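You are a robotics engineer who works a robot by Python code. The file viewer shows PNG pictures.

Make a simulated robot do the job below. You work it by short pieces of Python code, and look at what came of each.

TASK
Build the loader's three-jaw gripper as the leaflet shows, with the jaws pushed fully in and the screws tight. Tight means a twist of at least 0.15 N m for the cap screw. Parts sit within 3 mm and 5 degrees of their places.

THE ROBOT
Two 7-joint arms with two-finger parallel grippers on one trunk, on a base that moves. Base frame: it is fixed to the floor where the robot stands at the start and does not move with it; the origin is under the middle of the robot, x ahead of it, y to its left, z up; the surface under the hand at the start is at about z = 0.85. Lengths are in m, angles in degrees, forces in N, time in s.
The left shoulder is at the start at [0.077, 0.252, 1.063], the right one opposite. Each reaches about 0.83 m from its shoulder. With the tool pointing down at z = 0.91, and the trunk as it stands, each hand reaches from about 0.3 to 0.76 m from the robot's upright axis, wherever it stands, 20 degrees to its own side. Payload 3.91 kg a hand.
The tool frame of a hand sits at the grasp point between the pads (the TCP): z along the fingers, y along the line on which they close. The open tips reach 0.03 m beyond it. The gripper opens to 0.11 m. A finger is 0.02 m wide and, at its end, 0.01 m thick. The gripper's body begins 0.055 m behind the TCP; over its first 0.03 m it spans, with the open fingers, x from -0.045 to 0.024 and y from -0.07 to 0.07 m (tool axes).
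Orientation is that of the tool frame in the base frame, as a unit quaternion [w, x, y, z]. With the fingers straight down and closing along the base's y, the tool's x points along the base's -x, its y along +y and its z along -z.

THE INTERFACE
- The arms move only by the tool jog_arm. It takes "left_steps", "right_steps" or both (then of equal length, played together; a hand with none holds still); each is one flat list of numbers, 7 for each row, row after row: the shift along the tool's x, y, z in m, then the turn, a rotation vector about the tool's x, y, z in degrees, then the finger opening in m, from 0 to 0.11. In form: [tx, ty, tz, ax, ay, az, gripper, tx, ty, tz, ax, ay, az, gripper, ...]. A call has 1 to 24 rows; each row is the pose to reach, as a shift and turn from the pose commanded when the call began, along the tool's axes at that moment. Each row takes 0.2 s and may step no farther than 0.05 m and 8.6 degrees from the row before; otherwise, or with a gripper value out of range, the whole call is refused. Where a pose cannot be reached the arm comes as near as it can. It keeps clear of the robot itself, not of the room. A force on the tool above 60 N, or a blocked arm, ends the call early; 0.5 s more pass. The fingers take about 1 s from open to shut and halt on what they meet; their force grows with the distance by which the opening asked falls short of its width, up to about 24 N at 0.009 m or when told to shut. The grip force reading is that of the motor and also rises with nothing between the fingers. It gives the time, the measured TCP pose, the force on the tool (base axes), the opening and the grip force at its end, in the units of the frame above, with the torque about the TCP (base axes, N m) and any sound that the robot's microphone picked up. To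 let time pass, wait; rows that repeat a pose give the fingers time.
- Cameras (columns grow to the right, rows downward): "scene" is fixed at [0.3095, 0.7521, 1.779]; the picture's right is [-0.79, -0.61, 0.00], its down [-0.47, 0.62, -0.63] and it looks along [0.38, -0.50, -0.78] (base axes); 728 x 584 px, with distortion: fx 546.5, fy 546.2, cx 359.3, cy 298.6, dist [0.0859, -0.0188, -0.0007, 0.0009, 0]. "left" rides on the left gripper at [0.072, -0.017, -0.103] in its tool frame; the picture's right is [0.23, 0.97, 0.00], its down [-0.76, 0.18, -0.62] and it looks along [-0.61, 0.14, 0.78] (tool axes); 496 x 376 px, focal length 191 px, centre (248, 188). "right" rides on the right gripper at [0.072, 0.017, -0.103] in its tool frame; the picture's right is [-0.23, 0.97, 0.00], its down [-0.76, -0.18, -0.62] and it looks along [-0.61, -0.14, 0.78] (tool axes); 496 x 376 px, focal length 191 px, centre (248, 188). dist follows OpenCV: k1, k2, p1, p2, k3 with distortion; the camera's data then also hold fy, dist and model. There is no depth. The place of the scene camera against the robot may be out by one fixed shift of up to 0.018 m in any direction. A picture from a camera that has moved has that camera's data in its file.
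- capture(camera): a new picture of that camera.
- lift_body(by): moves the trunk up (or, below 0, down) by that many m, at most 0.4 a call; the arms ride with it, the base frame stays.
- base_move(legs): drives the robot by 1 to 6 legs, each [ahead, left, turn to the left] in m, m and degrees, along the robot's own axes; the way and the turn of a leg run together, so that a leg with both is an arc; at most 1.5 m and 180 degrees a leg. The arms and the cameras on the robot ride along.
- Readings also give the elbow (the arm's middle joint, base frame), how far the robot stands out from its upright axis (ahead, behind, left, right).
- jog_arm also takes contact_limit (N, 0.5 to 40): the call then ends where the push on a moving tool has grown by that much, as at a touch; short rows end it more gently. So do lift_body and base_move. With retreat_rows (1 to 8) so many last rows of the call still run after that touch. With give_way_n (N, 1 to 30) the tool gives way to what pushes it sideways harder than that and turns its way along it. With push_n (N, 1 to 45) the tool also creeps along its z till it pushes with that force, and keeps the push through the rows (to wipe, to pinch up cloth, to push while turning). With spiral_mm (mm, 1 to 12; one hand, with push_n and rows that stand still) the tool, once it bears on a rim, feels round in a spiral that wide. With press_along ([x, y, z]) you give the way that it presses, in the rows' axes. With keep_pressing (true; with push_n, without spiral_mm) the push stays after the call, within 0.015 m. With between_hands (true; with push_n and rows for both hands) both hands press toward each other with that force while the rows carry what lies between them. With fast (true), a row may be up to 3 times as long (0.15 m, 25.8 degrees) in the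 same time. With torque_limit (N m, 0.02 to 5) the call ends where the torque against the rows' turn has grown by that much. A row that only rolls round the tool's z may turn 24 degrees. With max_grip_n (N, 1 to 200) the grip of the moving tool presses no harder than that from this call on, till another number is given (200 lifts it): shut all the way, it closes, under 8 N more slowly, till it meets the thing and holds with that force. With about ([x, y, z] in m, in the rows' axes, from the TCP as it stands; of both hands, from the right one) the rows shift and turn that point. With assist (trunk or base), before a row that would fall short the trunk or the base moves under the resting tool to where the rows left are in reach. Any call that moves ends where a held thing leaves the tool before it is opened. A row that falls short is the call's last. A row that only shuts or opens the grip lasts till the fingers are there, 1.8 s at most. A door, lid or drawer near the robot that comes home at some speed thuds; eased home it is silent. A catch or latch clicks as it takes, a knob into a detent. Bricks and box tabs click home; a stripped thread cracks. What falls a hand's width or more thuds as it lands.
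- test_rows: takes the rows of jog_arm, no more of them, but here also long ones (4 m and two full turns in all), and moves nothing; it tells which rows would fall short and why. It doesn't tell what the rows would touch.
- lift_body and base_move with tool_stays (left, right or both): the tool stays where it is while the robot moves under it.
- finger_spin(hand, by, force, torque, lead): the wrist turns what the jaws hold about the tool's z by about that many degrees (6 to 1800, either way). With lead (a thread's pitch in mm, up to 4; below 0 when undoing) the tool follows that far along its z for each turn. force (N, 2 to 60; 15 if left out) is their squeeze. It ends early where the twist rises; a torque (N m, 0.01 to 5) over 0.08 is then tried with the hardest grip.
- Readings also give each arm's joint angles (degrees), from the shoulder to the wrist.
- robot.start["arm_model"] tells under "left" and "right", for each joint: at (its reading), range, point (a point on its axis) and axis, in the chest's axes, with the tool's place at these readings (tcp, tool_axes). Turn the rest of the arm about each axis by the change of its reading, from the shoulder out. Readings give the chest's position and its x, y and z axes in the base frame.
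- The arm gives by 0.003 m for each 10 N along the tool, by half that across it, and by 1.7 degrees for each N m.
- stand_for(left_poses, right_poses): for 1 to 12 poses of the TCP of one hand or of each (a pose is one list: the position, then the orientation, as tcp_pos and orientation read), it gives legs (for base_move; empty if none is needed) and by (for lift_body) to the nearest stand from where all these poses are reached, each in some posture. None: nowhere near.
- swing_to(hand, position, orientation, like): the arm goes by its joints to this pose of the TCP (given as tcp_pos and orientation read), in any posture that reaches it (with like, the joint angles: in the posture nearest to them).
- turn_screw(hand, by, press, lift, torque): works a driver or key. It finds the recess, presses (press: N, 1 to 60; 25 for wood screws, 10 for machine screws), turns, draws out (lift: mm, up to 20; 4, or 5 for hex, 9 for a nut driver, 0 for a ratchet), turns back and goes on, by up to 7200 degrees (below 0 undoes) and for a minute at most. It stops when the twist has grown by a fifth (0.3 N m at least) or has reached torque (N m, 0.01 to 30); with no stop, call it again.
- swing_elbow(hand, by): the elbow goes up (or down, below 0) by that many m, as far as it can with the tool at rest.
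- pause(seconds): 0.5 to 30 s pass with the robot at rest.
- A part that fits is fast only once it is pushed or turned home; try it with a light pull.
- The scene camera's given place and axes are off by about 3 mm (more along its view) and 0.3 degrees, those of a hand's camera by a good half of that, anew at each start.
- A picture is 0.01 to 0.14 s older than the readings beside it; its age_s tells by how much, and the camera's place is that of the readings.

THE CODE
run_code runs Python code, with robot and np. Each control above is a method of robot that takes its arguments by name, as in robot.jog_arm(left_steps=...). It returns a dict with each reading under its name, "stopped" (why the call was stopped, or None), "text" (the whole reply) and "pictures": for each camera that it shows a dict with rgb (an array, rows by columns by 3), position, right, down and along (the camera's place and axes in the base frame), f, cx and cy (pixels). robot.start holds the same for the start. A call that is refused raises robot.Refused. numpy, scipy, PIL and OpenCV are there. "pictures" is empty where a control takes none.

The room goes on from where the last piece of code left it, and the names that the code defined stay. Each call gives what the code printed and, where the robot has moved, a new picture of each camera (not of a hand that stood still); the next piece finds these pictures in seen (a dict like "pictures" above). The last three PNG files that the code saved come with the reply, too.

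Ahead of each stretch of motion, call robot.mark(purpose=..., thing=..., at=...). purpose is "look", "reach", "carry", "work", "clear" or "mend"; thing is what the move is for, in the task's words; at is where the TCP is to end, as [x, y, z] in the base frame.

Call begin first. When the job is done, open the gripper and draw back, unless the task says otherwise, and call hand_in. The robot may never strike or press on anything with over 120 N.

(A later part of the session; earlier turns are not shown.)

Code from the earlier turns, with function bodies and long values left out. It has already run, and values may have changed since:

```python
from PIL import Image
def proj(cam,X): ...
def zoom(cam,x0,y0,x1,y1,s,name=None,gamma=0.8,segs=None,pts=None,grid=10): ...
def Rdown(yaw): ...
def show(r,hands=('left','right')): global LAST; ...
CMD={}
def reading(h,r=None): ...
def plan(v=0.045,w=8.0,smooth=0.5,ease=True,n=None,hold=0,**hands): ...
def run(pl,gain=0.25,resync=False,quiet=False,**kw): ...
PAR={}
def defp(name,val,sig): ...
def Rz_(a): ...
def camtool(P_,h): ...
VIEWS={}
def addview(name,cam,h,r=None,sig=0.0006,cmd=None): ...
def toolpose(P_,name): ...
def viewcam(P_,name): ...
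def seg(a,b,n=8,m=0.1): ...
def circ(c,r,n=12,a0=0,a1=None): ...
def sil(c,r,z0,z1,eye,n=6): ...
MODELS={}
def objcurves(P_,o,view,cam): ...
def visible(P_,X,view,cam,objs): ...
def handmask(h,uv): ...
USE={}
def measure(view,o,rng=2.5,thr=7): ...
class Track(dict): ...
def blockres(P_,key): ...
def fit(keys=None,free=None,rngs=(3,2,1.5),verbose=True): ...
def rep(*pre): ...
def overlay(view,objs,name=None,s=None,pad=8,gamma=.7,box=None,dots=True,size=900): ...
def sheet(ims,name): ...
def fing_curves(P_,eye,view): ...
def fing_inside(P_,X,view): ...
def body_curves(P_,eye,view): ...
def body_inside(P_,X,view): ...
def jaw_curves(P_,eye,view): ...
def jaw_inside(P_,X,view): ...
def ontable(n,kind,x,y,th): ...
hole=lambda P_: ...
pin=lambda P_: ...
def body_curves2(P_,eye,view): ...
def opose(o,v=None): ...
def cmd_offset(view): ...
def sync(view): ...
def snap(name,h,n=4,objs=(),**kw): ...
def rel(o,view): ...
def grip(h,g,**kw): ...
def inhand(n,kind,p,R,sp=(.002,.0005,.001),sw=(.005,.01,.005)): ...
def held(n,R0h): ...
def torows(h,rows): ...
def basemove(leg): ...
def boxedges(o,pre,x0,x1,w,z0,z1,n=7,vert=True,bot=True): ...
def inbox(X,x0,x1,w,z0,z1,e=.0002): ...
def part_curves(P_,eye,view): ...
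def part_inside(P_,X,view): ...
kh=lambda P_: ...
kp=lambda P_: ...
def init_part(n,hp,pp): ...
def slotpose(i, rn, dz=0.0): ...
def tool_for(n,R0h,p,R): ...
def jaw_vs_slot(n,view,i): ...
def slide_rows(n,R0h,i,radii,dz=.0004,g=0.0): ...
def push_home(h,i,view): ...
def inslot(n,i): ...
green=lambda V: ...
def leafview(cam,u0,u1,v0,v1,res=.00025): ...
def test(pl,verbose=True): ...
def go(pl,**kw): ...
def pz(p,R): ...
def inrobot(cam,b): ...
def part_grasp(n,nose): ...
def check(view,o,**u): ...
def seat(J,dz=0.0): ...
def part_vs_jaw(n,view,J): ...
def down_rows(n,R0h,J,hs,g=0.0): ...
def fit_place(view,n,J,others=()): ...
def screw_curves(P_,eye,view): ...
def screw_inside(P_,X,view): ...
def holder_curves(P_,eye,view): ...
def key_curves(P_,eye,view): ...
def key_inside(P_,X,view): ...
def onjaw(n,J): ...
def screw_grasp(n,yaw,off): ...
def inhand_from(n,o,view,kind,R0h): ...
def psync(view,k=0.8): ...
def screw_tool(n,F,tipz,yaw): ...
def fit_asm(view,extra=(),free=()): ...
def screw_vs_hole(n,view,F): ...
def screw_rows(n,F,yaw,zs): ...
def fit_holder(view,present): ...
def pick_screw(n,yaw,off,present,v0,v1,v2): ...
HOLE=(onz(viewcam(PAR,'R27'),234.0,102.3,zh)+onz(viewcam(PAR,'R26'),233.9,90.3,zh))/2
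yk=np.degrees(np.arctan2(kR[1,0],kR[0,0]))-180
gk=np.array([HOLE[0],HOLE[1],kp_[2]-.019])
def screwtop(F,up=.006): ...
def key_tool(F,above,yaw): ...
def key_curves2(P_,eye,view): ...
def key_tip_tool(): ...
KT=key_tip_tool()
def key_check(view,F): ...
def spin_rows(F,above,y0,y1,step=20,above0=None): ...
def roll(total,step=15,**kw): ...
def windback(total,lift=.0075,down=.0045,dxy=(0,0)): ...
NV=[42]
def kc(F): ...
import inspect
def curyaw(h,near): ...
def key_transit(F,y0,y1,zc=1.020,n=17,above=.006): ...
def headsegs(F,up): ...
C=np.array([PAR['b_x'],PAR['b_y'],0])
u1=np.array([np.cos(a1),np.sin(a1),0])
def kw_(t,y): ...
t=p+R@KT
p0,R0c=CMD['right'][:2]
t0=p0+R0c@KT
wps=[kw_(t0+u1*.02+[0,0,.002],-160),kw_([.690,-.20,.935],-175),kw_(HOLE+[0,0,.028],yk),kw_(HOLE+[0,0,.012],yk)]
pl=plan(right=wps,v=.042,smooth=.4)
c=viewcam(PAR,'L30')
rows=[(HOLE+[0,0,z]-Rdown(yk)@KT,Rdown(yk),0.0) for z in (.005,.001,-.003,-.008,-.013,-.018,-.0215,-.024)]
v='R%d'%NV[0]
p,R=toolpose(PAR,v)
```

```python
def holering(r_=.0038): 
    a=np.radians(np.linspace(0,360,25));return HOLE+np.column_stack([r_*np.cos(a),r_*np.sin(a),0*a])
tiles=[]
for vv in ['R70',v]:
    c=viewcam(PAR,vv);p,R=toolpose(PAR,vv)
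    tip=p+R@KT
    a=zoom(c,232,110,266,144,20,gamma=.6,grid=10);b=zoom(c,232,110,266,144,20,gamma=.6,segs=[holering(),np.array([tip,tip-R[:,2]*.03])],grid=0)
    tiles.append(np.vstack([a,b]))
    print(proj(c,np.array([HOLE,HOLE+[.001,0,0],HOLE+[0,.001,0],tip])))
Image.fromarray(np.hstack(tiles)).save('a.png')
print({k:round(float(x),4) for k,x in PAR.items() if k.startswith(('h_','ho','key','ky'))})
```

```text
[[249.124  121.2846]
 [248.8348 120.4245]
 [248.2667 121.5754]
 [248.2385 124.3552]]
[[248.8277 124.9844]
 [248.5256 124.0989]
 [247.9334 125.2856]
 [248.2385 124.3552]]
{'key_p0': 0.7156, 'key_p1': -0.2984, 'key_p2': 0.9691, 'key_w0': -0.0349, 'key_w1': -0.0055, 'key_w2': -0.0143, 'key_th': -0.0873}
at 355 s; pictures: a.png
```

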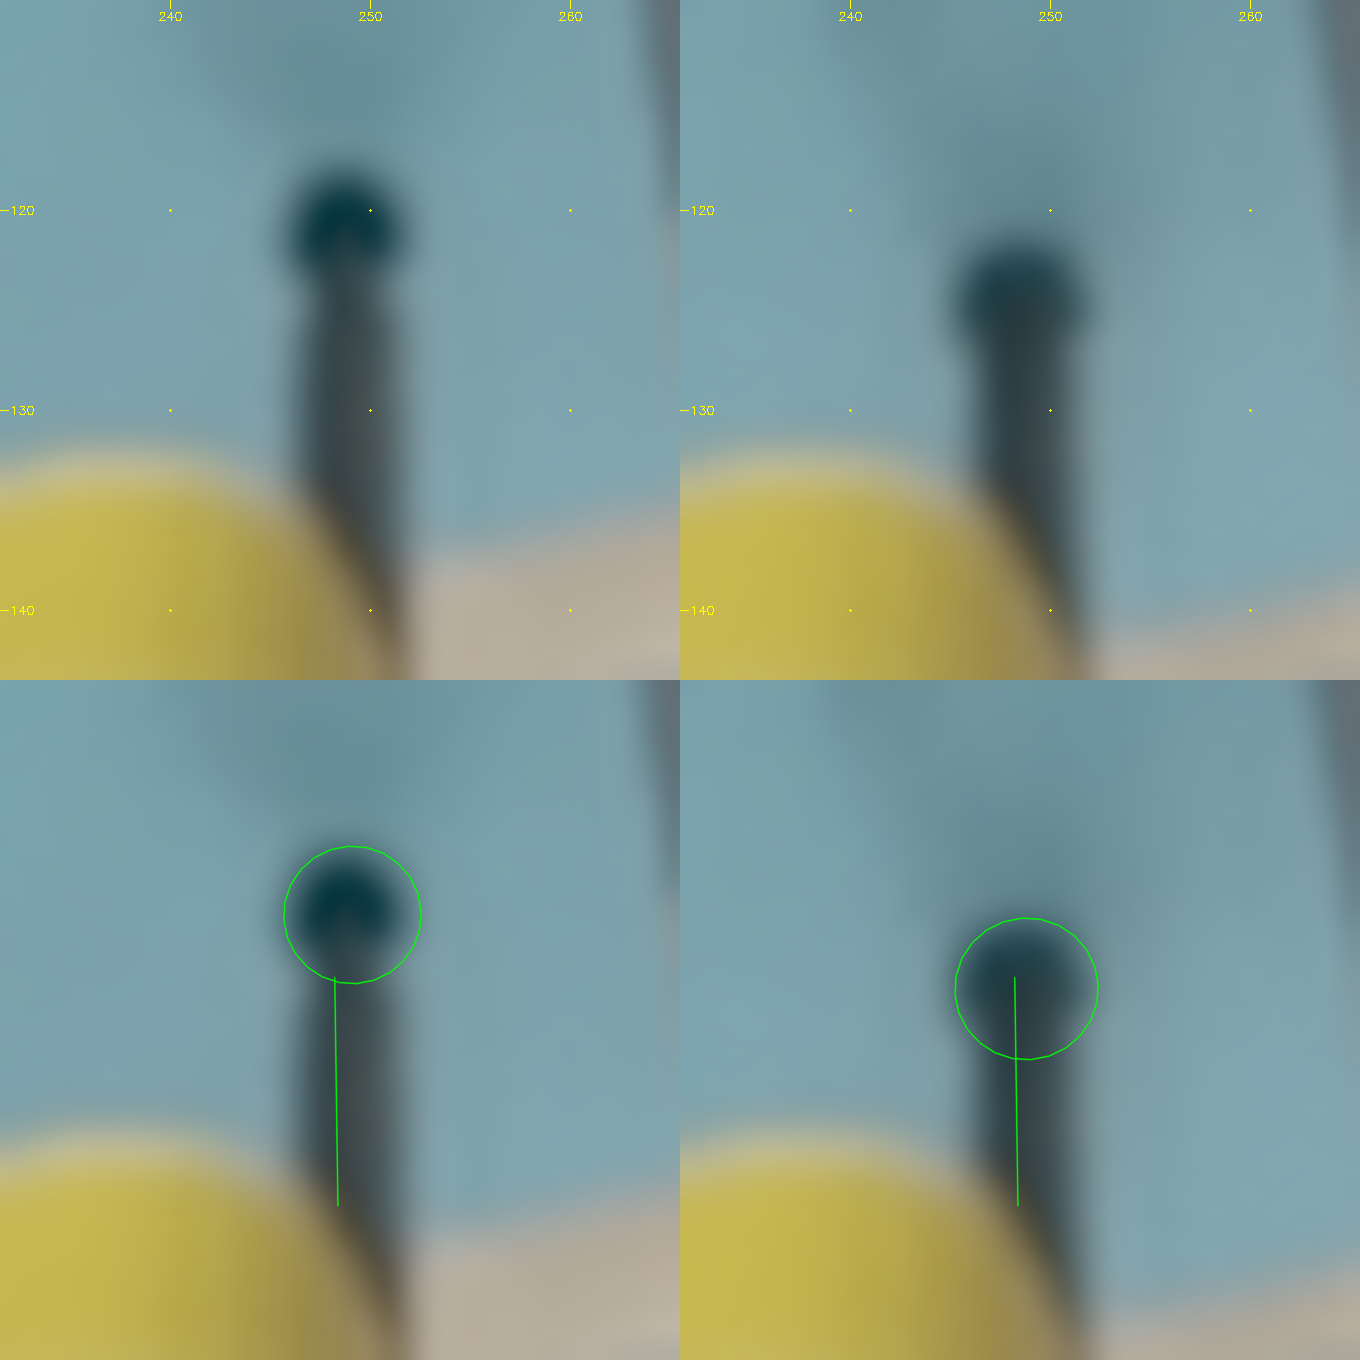

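```python
r=robot.jog_arm(right_steps=[0,0,0,0,0,0,0.0]*3,push_n=6,spiral_mm=2);show(r,['right'])
print([l for l in r['text'].split('\n') if not l.startswith(('left_','right_','t:','trunk','robot x','stands','chest'))])
CMD['right'][0],CMD['right'][1]=reading('right')
v='R%d'%NV[0];NV[0]+=1;snap(v,'right')
USE[(v,'holder')]=dict(occ=['hk'],mask=green(VIEWS[v]))
fit([(v,'holder')],free=[v+'_'],rngs=(3,2,1.5))
p,R=toolpose(PAR,v);print('tip-hole',np.round((p+R@KT-HOLE)*1000,2),R[:,2])
```

```text
t 374.6 stopped None base [0.1592, -0.0202, 0.2]
right [0.7124, -0.3038, 0.945] yaw 173.00 z [ 0.0042  0.0037 -1.    ] F [2.2, -0.3, 4.6] T [-0.01, -0.16, 0.04] gap 0.0172 24.3 q [133.9, 47.8, -97.1, 92.9, -81.7, 91.3, 51.7]
["right joints allow a turn about the tool's z of: [120.0, -220.0]", 'the right tool went since the first touch: [-0.0013, -0.001, -0.0018]']
{'R72/holder': (36, 0.08)}
tip-hole [ -0.3   -0.96 -29.67] [ 0.0051  0.0047 -1.    ]
at 375 s; pictures: scene, right
```

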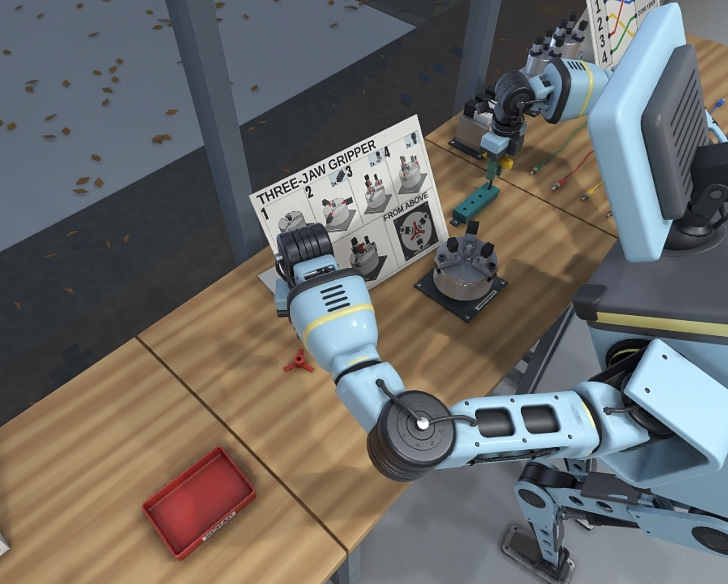

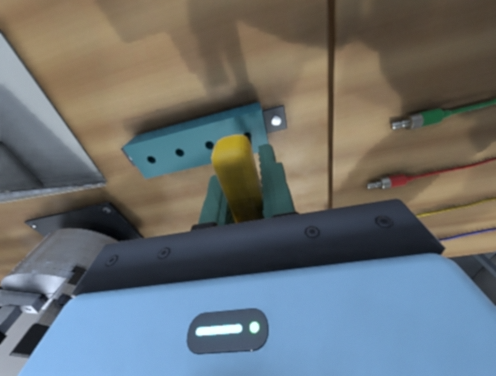

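```python
defp('t_R',.0105,.002);defp('t_H',.018,.005);defp('t_hr',.0051,.001);defp('t_L',.034,.003);defp('t_w',.0078,.002);defp('t_t',.004,.002)
def star_curves(P_,eye,view):
    r=P_['t_R'];h=P_['t_H'];o={'topO':circ([0,0,h],r,24),'hole':circ([0,0,h],P_['t_hr'],14),'botO':circ([0,0,0],r,24)}
    for j,c in enumerate(sil(np.zeros(3),r,P_['t_t'],h,eye,4)): o[f'sil{j}']=c
    for k in range(3):
        e={};boxedges(e,f'a{k}',r+.001,P_['t_L'],P_['t_w']/2,0,P_['t_t'],n=6,vert=False)
        Rk=Rz_(k*2*np.pi/3)
        for n_,c in e.items():
            if not n_.endswith('3'): o[n_]=np.asarray(c)@Rk.T
    return o
def star_inside(P_,X,view):
    m=(np.hypot(X[:,0],X[:,1])<P_['t_R']-.0002)&(X[:,2]>0)&(X[:,2]<P_['t_H']-.0002)
    for k in range(3): m|=inbox(X@Rz_(k*2*np.pi/3),0,P_['t_L'],P_['t_w']/2,0,P_['t_t'])
    return m
MODELS['star']=(star_curves,star_inside)
ontable('star','star',.7606,.3708,184.7)
snap('L31','left')
print(VIEWS['L30'].keys(),[k for k in VIEWS if k[0]=='S'])
for vv in ['L6','L30','L31']:
    c=viewcam(PAR,vv);print(vv,np.round(c['position'],3),proj(c,np.array([[.7606,.3708,.86]])))
    USE[(vv,'star')]=dict(mask=green(VIEWS[vv]))
u=proj(viewcam(PAR,'L6'),np.array([[.7606,.3708,.86]]))[0]
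overlay('L6',['star'],'a.png',box=(u[0]-40,u[1]-40,u[0]+40,u[1]+40),s=10)
overlay('L31',['star'],'b.png',box=(230,90,320,170),s=10)
```

```text
dict_keys(['h', 'rgbf', 'rgb', 'cam', 'gap', 'p', 'R', 'cmd']) ['S0', 'S3', 'S4', 'S5', 'S6']
L6 [0.652 0.384 1.131] [[298.4404 112.6703]]
L30 [0.663 0.406 1.111] [[269.687  128.5409]]
L31 [0.663 0.406 1.111] [[269.5464 128.5908]]
at 375 s; pictures: a.png, b.png
```

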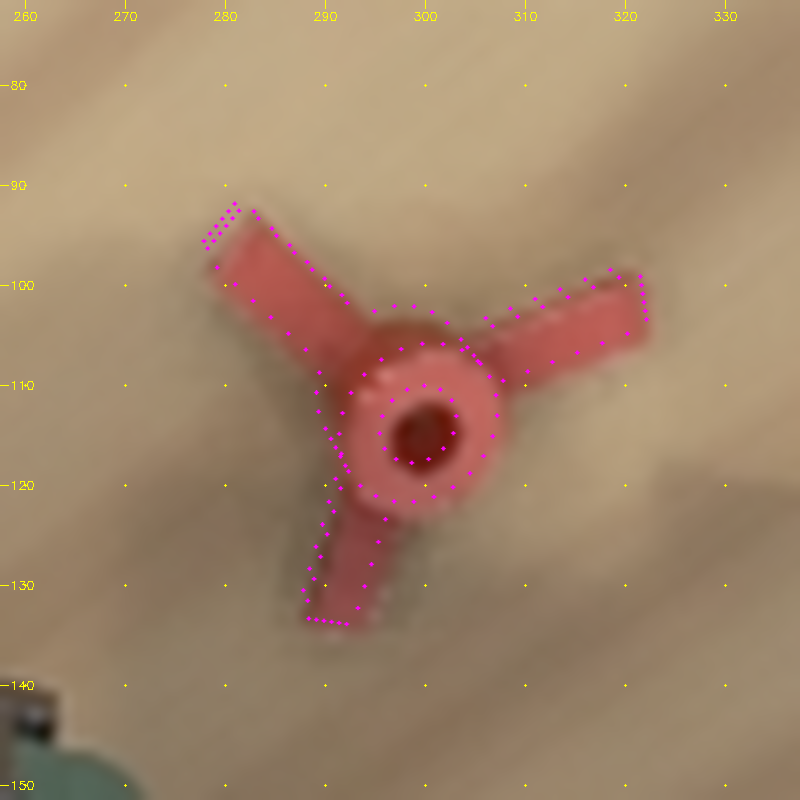

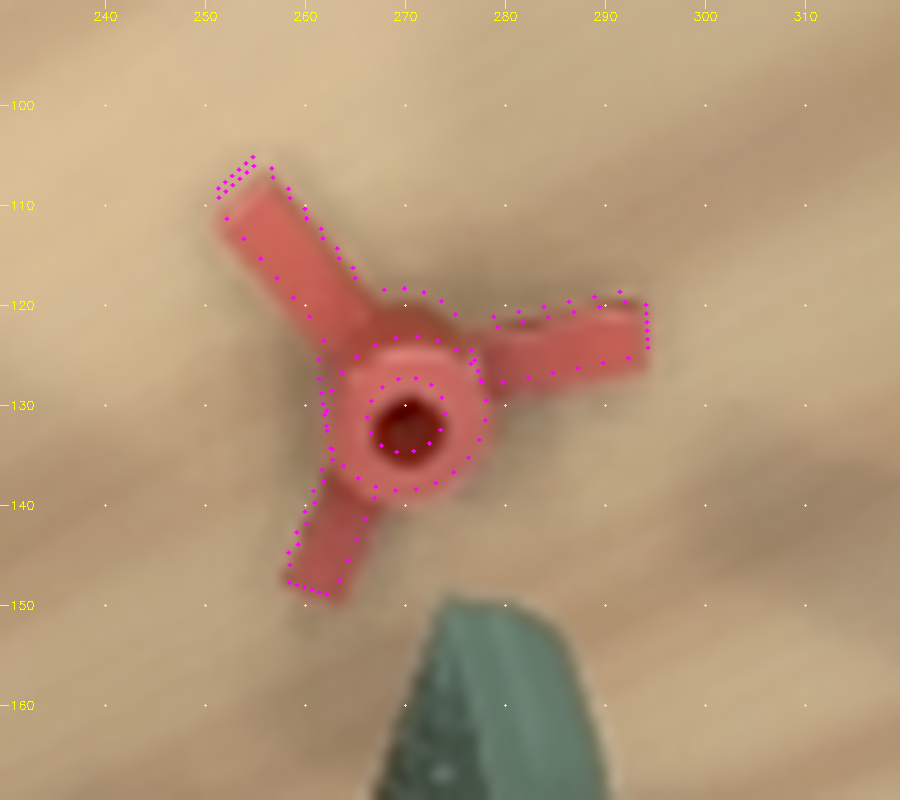

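```python
PAR['star_x']+=.0012;PAR['star_y']-=.001
ks=[(vv,'star') for vv in ['L6','L30','L31']]
fit(ks,free=['star_','t_'],rngs=(2.5,1.5,1.2))
print({k:round(float(x),4) for k,x in PAR.items() if k.startswith(('t_','star'))},np.degrees(PAR['star_th']))
overlay('L31',['star'],'b.png',box=(230,90,320,170),s=10)
# leaflet panels from right-hand views
c=viewcam(PAR,'R53');a=zoom(c,90,0,200,230,5,grid=0)
c=viewcam(PAR,'R62');b=zoom(c,0,0,120,230,5,grid=0)
Image.fromarray(np.hstack([a,b])).save('a.png')
c=viewcam(PAR,'R66');zoom(c,0,60,100,190,8,'c.png',grid=0)
```

```text
{'L6/star': (132, 0.25), 'L30/star': (134, 0.14), 'L31/star': (136, 0.14)}
{'t_R': 0.0107, 't_H': 0.0168, 't_hr': 0.0047, 't_L': 0.0342, 't_w': 0.0101, 't_t': 0.0016, 'star_x': 0.7626, 'star_y': 0.3701, 'star_th': 3.2349} 185.3439529040976
at 375 s; pictures: b.png, a.png, c.png
```

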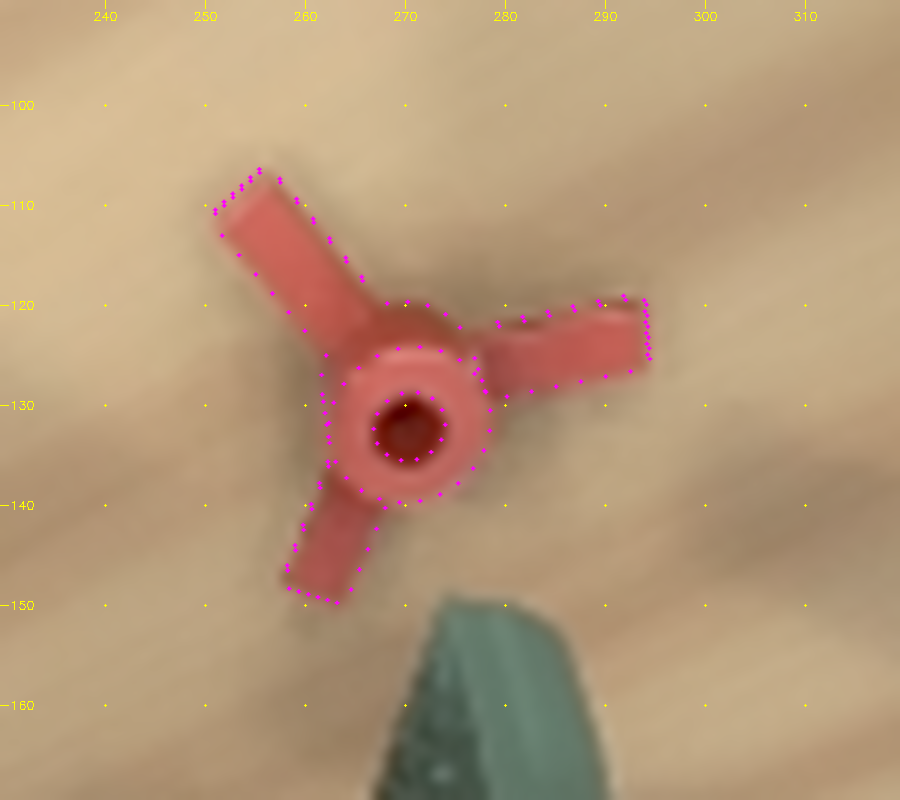

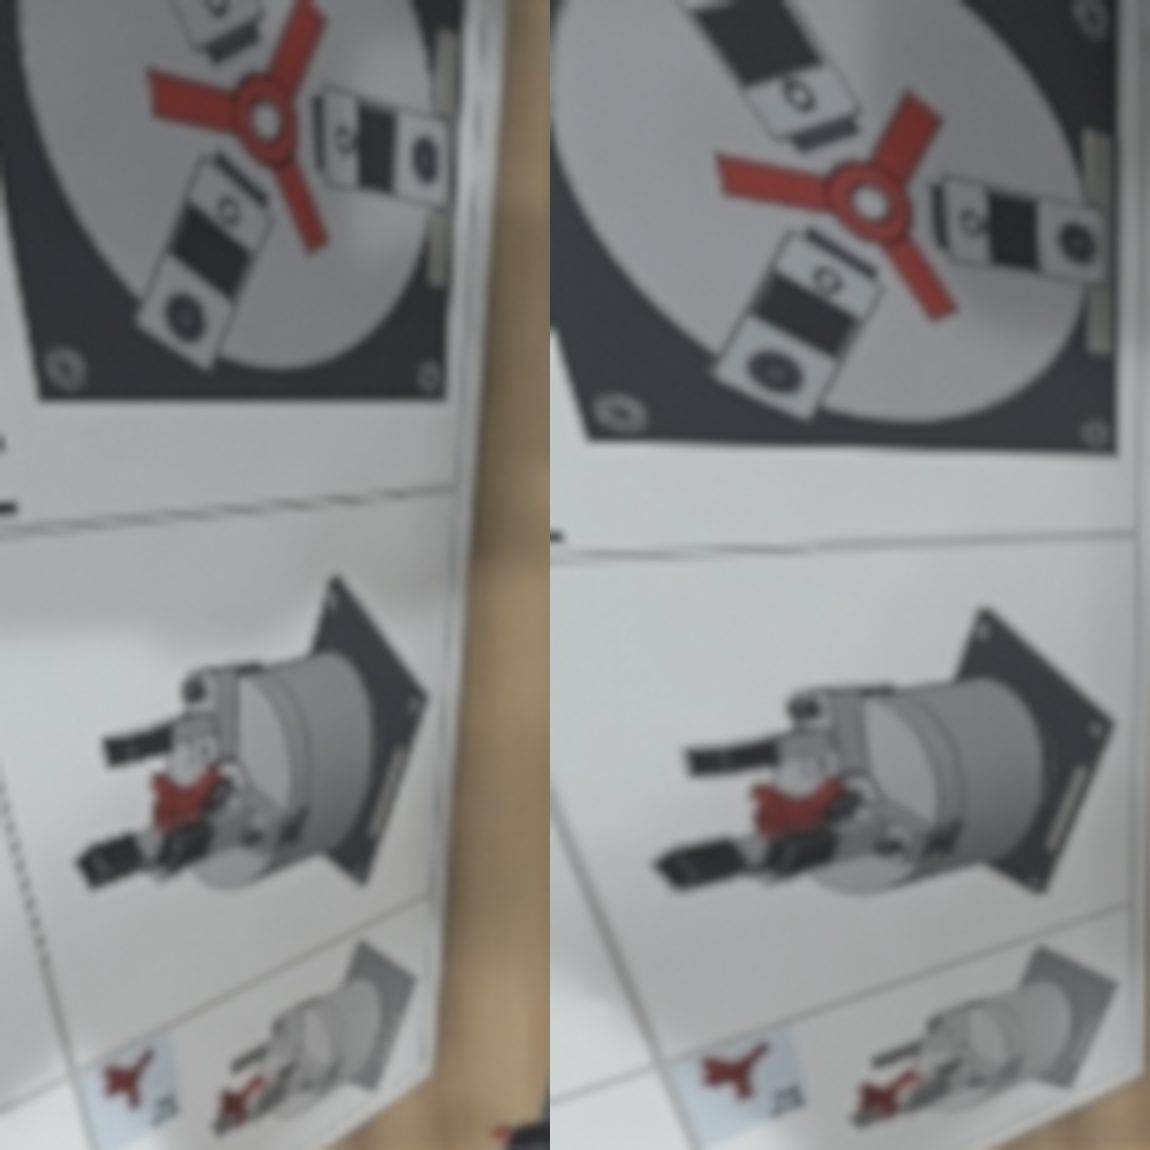

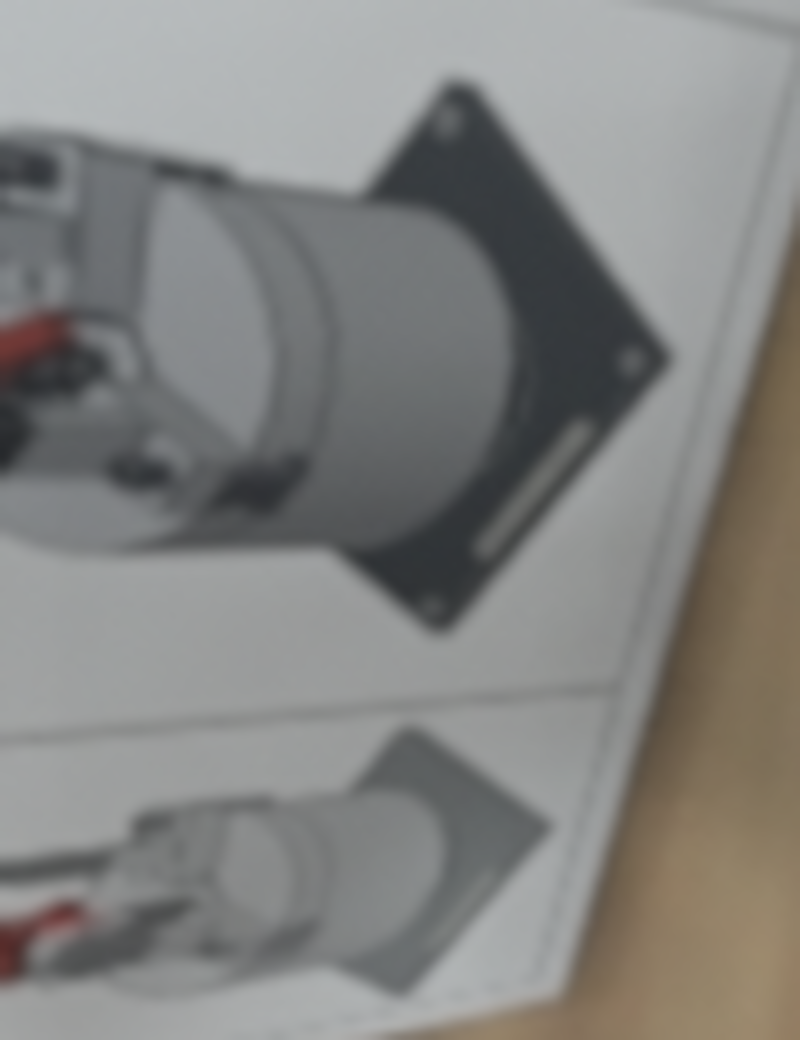

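```python
def fingersegs(view,t1=.010,t2=.019,zs=.008,w=.01,w2=.01,zt=.03):
    p,R=toolpose(PAR,view);g=VIEWS[view]['gap']/2;S=[]
    for s in (1,-1):
        for x1,x2 in ((w,w2),(-w,-w2)):
            prof=np.array([[x2,s*g,-.04],[x1,s*g,zt],[x1,s*(g+t1),zt],[x1,s*(g+t1),zs],[x2,s*(g+t2),zs],[x2,s*(g+t2),-.04]])
            S.append(p+prof@R.T)
        for y,z,ww in ((g,zt,w),(g+t1,zt,w),(g+t2,zs,w2)): S.append(p+np.array([[ww,s*y,z],[-ww,s*y,z]])@R.T)
    return S
c=viewcam(PAR,'L31');a=zoom(c,150,130,340,260,7,gamma=.55);b=zoom(c,150,130,340,260,7,gamma=.55,segs=fingersegs('L31'),grid=0)
Image.fromarray(np.vstack([a,b])).save('a.png')
c=viewcam(PAR,'R67');a=zoom(c,0,240,110,376,7,gamma=.55);b=zoom(c,0,240,110,376,7,gamma=.55,segs=fingersegs('L31'),grid=0)
Image.fromarray(np.hstack([a,b])).save('b.png')
```

```text
at 375 s; pictures: a.png, b.png
```

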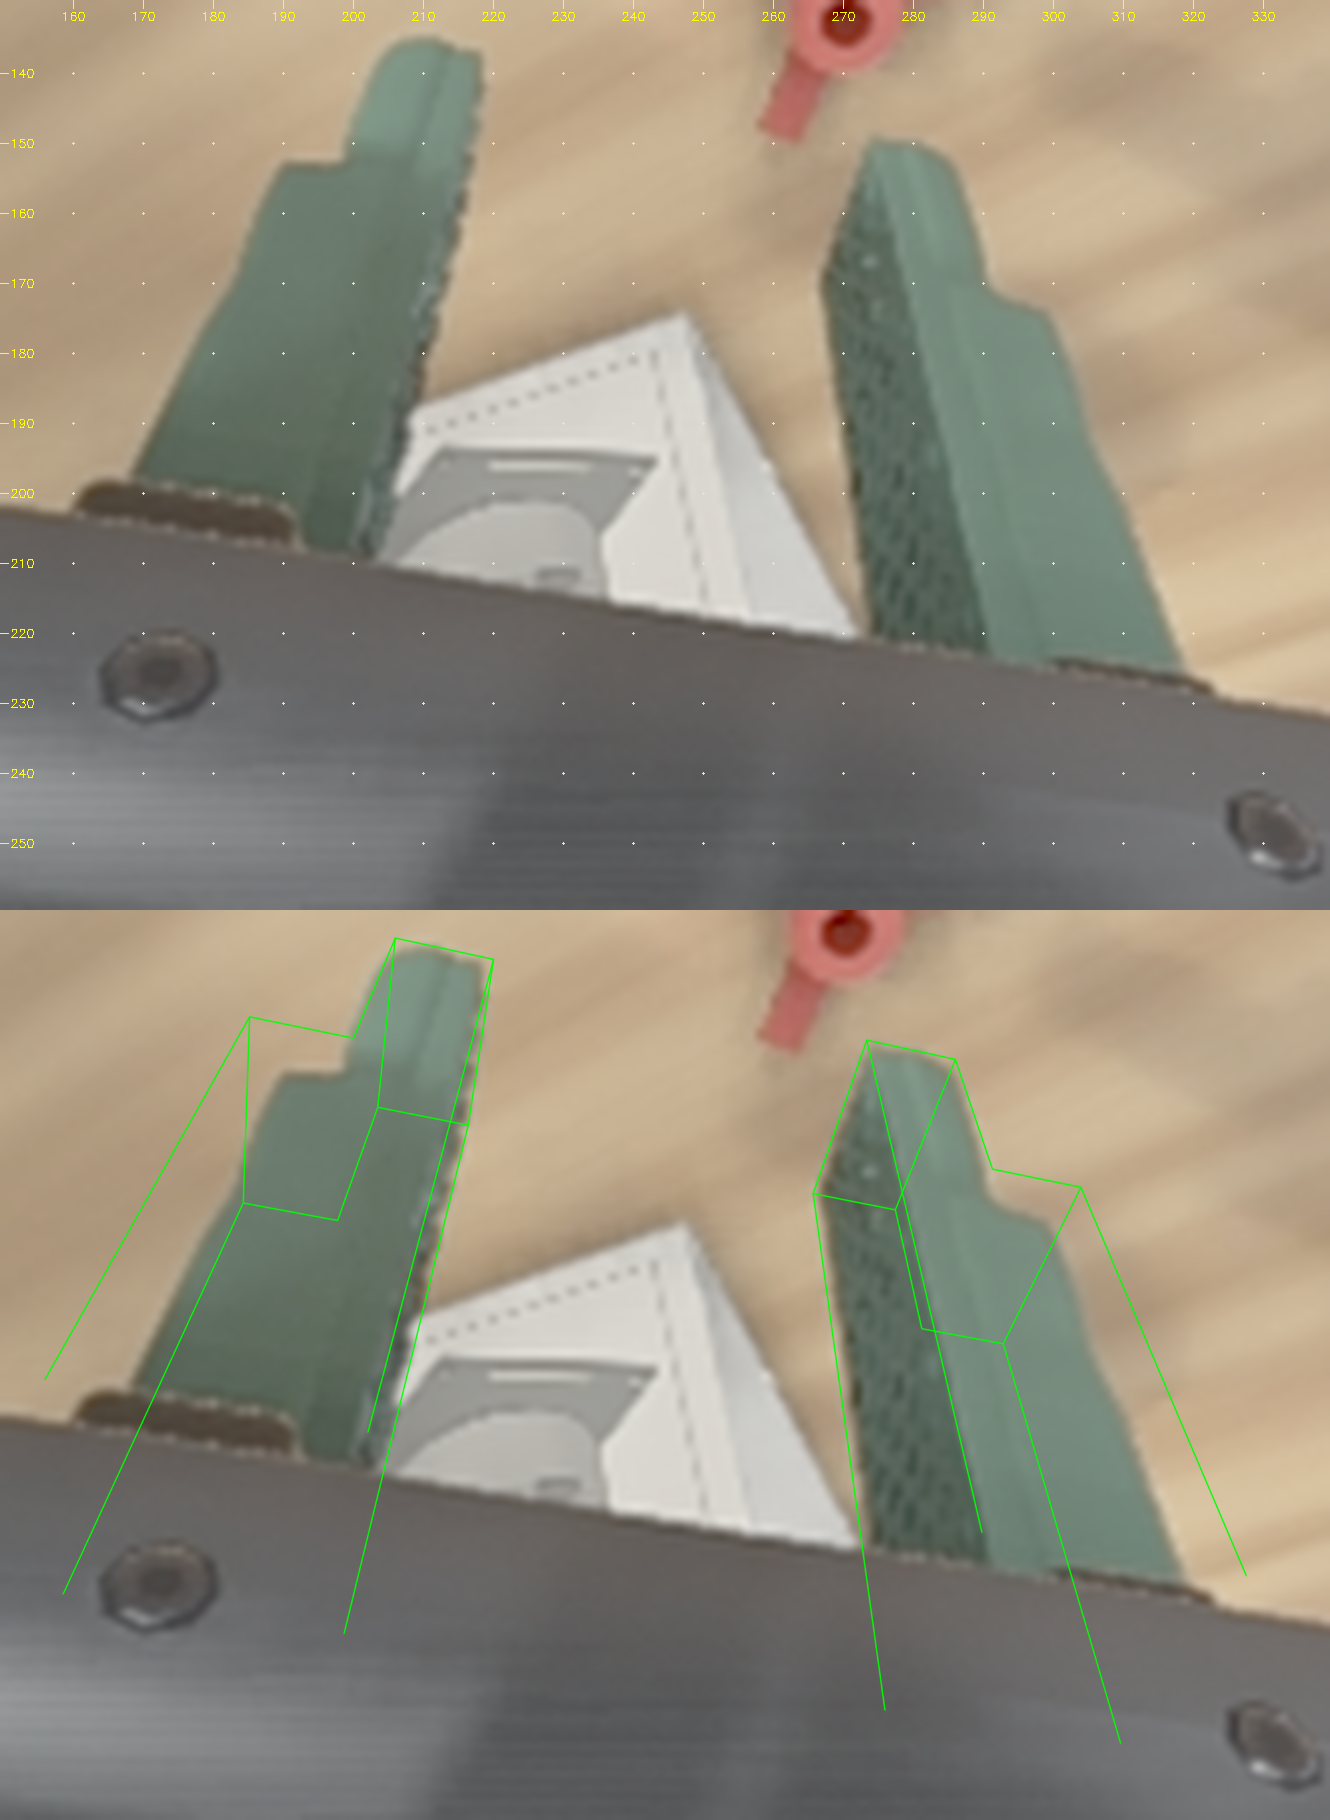

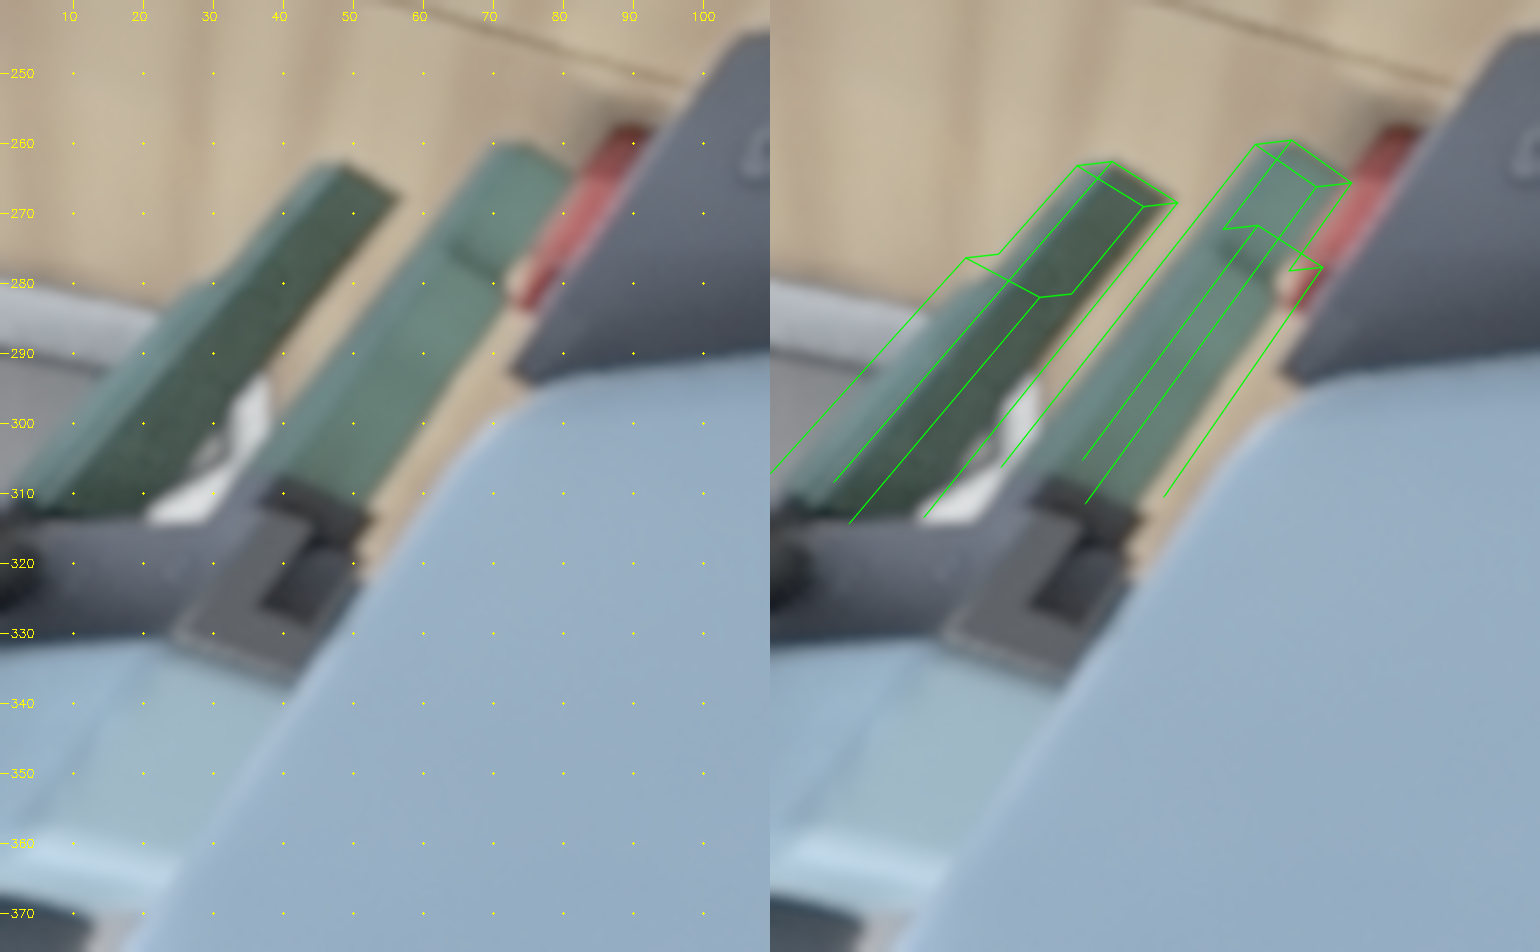

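```python
c=viewcam(PAR,'L31');p,R=toolpose(PAR,'L31')
def ray(c,u):
    d=np.array(c['along'])+np.array(c['right'])*(u[0]-c['cx'])/c['f']+np.array(c['down'])*(u[1]-c['cy'])/c['f'];return np.array(c['position']),d
for u in [(189.5,152.5),(299.3,174),(168.5,197),(318.5,226),(183.5,169),(305.5,192)]:
    o,d_=ray(c,u);o=R.T@(o-p);d_=R.T@d_
    print(u,[np.round((o+d_*(x-o[0])/d_[0])*1000,1).tolist() for x in (.006,.008,.010)])
S=fingersegs('L31',t2=.0165,w2=.008,zs=.005)
b=zoom(c,150,130,340,260,7,gamma=.55,segs=S,grid=0,name='a.png')
c=viewcam(PAR,'R67');b=zoom(c,0,240,110,376,7,gamma=.55,segs=S,grid=0,name='b.png')
from scipy.spatial import cKDTree
def rectpts(x0,x1,w,n=40):
    t=np.linspace(0,1,n);return np.vstack([np.c_[x0+(x1-x0)*t,w+0*t],np.c_[x0+(x1-x0)*t,-w+0*t],np.c_[x0+0*t,-w+2*w*t],np.c_[x1+0*t,-w+2*w*t]])
def rot2(a): a=np.radians(a);return np.array([[np.cos(a),-np.sin(a)],[np.sin(a),np.cos(a)]])
pads=np.vstack([rectpts(31.3,47,10.6)@rot2(a).T for a in (0,120,240)]);T=cKDTree(pads)
for half in (10.3,12.3):
    print(half,[(a,round(min(T.query(rectpts(half,half+17.5,8.5)@rot2(a+k).T)[0].min() for k in (0,180)),1)) for a in range(0,61,10)])
```

```text
(189.5, 152.5) [[6.0, -35.9, 6.7], [8.0, -35.2, 3.4], [10.0, -34.5, 0.0]]
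(299.3, 174) [[6.0, 37.2, 7.3], [8.0, 35.6, 3.9], [10.0, 34.0, 0.6]]
(168.5, 197) [[6.0, -35.6, -35.0], [8.0, -34.9, -37.0], [10.0, -34.2, -39.0]]
(318.5, 226) [[6.0, 37.0, -37.9], [8.0, 35.4, -39.9], [10.0, 33.8, -41.8]]
(183.5, 169) [[6.0, -34.9, -11.6], [8.0, -34.2, -14.4], [10.0, -33.6, -17.2]]
(305.5, 192) [[6.0, 36.8, -11.8], [8.0, 35.2, -14.6], [10.0, 33.6, -17.4]]
10.3 [(0, np.float64(3.5)), (10, np.float64(2.4)), (20, np.float64(2.3)), (30, np.float64(3.0)), (40, np.float64(2.3)), (50, np.float64(2.4)), (60, np.float64(3.5))]
12.3 [(0, np.float64(1.5)), (10, np.float64(0.5)), (20, np.float64(0.5)), (30, np.float64(1.3)), (40, np.float64(0.5)), (50, np.float64(0.5)), (60, np.float64(1.5))]
at 375 s; pictures: a.png, b.png
```

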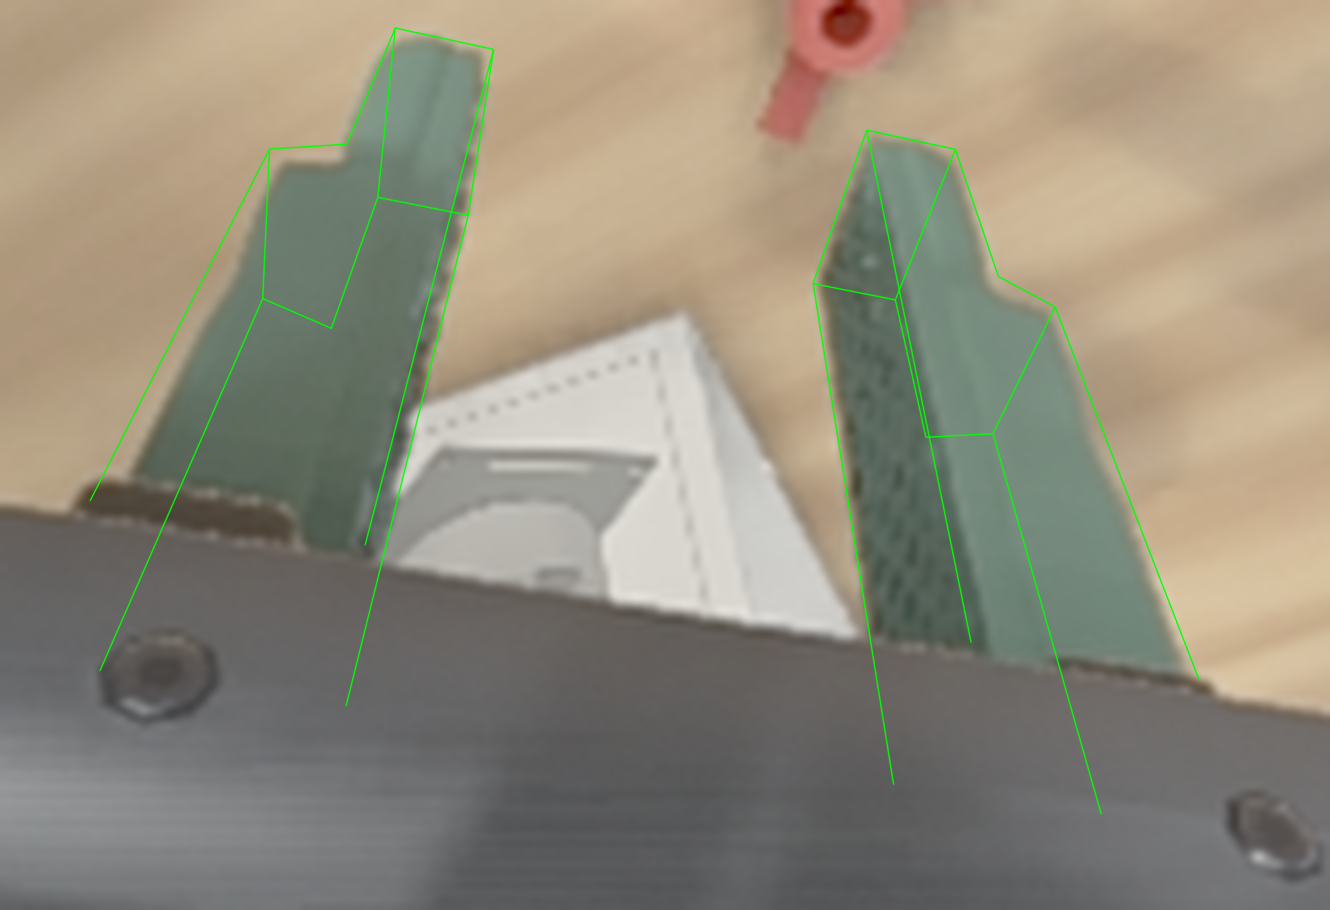

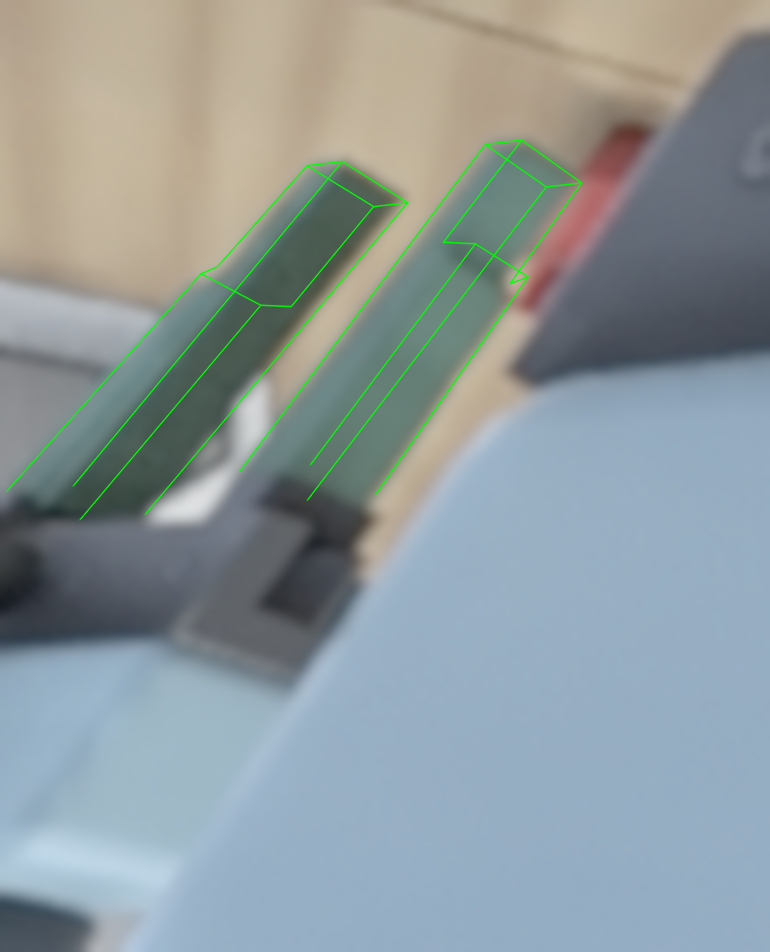

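```python
psync('R72',.8)
p0=CMD['right'][0].copy()
robot.mark(purpose='clear',thing='hex key',at=[float(a) for a in p0+[-.03,-.01,.11]])
r=grip('right',.042)
pl=plan(right=[(p0+[0,0,.065],None,.042),(p0+[-.03,-.01,.11],None,.042)],v=.04)
r=go(pl,gain=0)
S_=np.array([PAR['star_x'],PAR['star_y'],PAR['zt']]);ys=np.degrees(PAR['star_th'])-240;print(S_,ys)
psync('L31',1.0)
tgt=S_+[0,0,.0355+.022]
pl=plan(left=[(tgt+[-.006,-.001,.035],ys,.038),(tgt,ys,.036)],v=.04)
robot.mark(purpose='reach',thing='red star',at=[float(a) for a in tgt-[0,0,.022]])
r=go(pl,gain=0)
snap('L32','left');check('L32','star')
overlay('L32',['star'],'b.png',box=(190,70,320,190),s=8)
```

```text
off mm [ 1.2  -0.14  0.84]
right rows 1 read-cmd mm [-1.1  0.3 -0.7] deg [0.07 0.03 0.13]
t 375.6 stopped None base [0.1592, -0.0202, 0.2]
right [0.7123, -0.3036, 0.945] yaw 173.12 z [ 0.0044  0.0058 -1.    ] F [0.6, 0.2, -0.3] T [-0.03, -0.04, 0.02] gap 0.0425 0.1 q [133.9, 47.8, -97.1, 93.0, -81.7, 91.3, 51.8]
["right joints allow a turn about the tool's z of: [120.0, -220.0]"]
every row is in reach
right rows 5 read-cmd mm [-0.7 -1.5 -4.9] deg [-0.38  0.29  1.05]
t 377.2 stopped None base [0.1592, -0.0202, 0.2]
right [0.6827, -0.3154, 1.0508] yaw 174.04 z [-0.0001 -0.002  -1.    ] F [0.7, -0.2, -0.9] T [-0.03, -0.01, 0.0] gap 0.0425 0.0 q [143.0, 49.6, -91.3, 93.6, -75.0, 104.0, 51.7]
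["right joints allow a turn about the tool's z of: [120.0, -220.0]"]
[0.7626 0.3701 0.8504] -54.65604709590241
off mm [-0.8   1.29  1.26]
every row is in reach
left rows 5 read-cmd mm [ 0.7 -0.8 -0.8] deg [ 0.    0.26 -0.11]
t 378.8 stopped None base [0.1591, -0.0202, 0.2]
left [0.7633, 0.3693, 0.9071] yaw -54.77 z [-0.0045  0.0001 -1.    ] F [0.7, 0.8, 0.3] T [-0.01, 0.0, 0.0] gap 0.0361 0.0 q [123.9, 49.2, -92.3, 72.4, 91.9, -90.7, -31.6]
["left joints allow a turn about the tool's z of: [140.0, -200.0]"]
{'L32/star': (130, 0.19)}
star in tool [-0.1 -0.6 57.8]
at 379 s; pictures: scene, right, left, b.png
```

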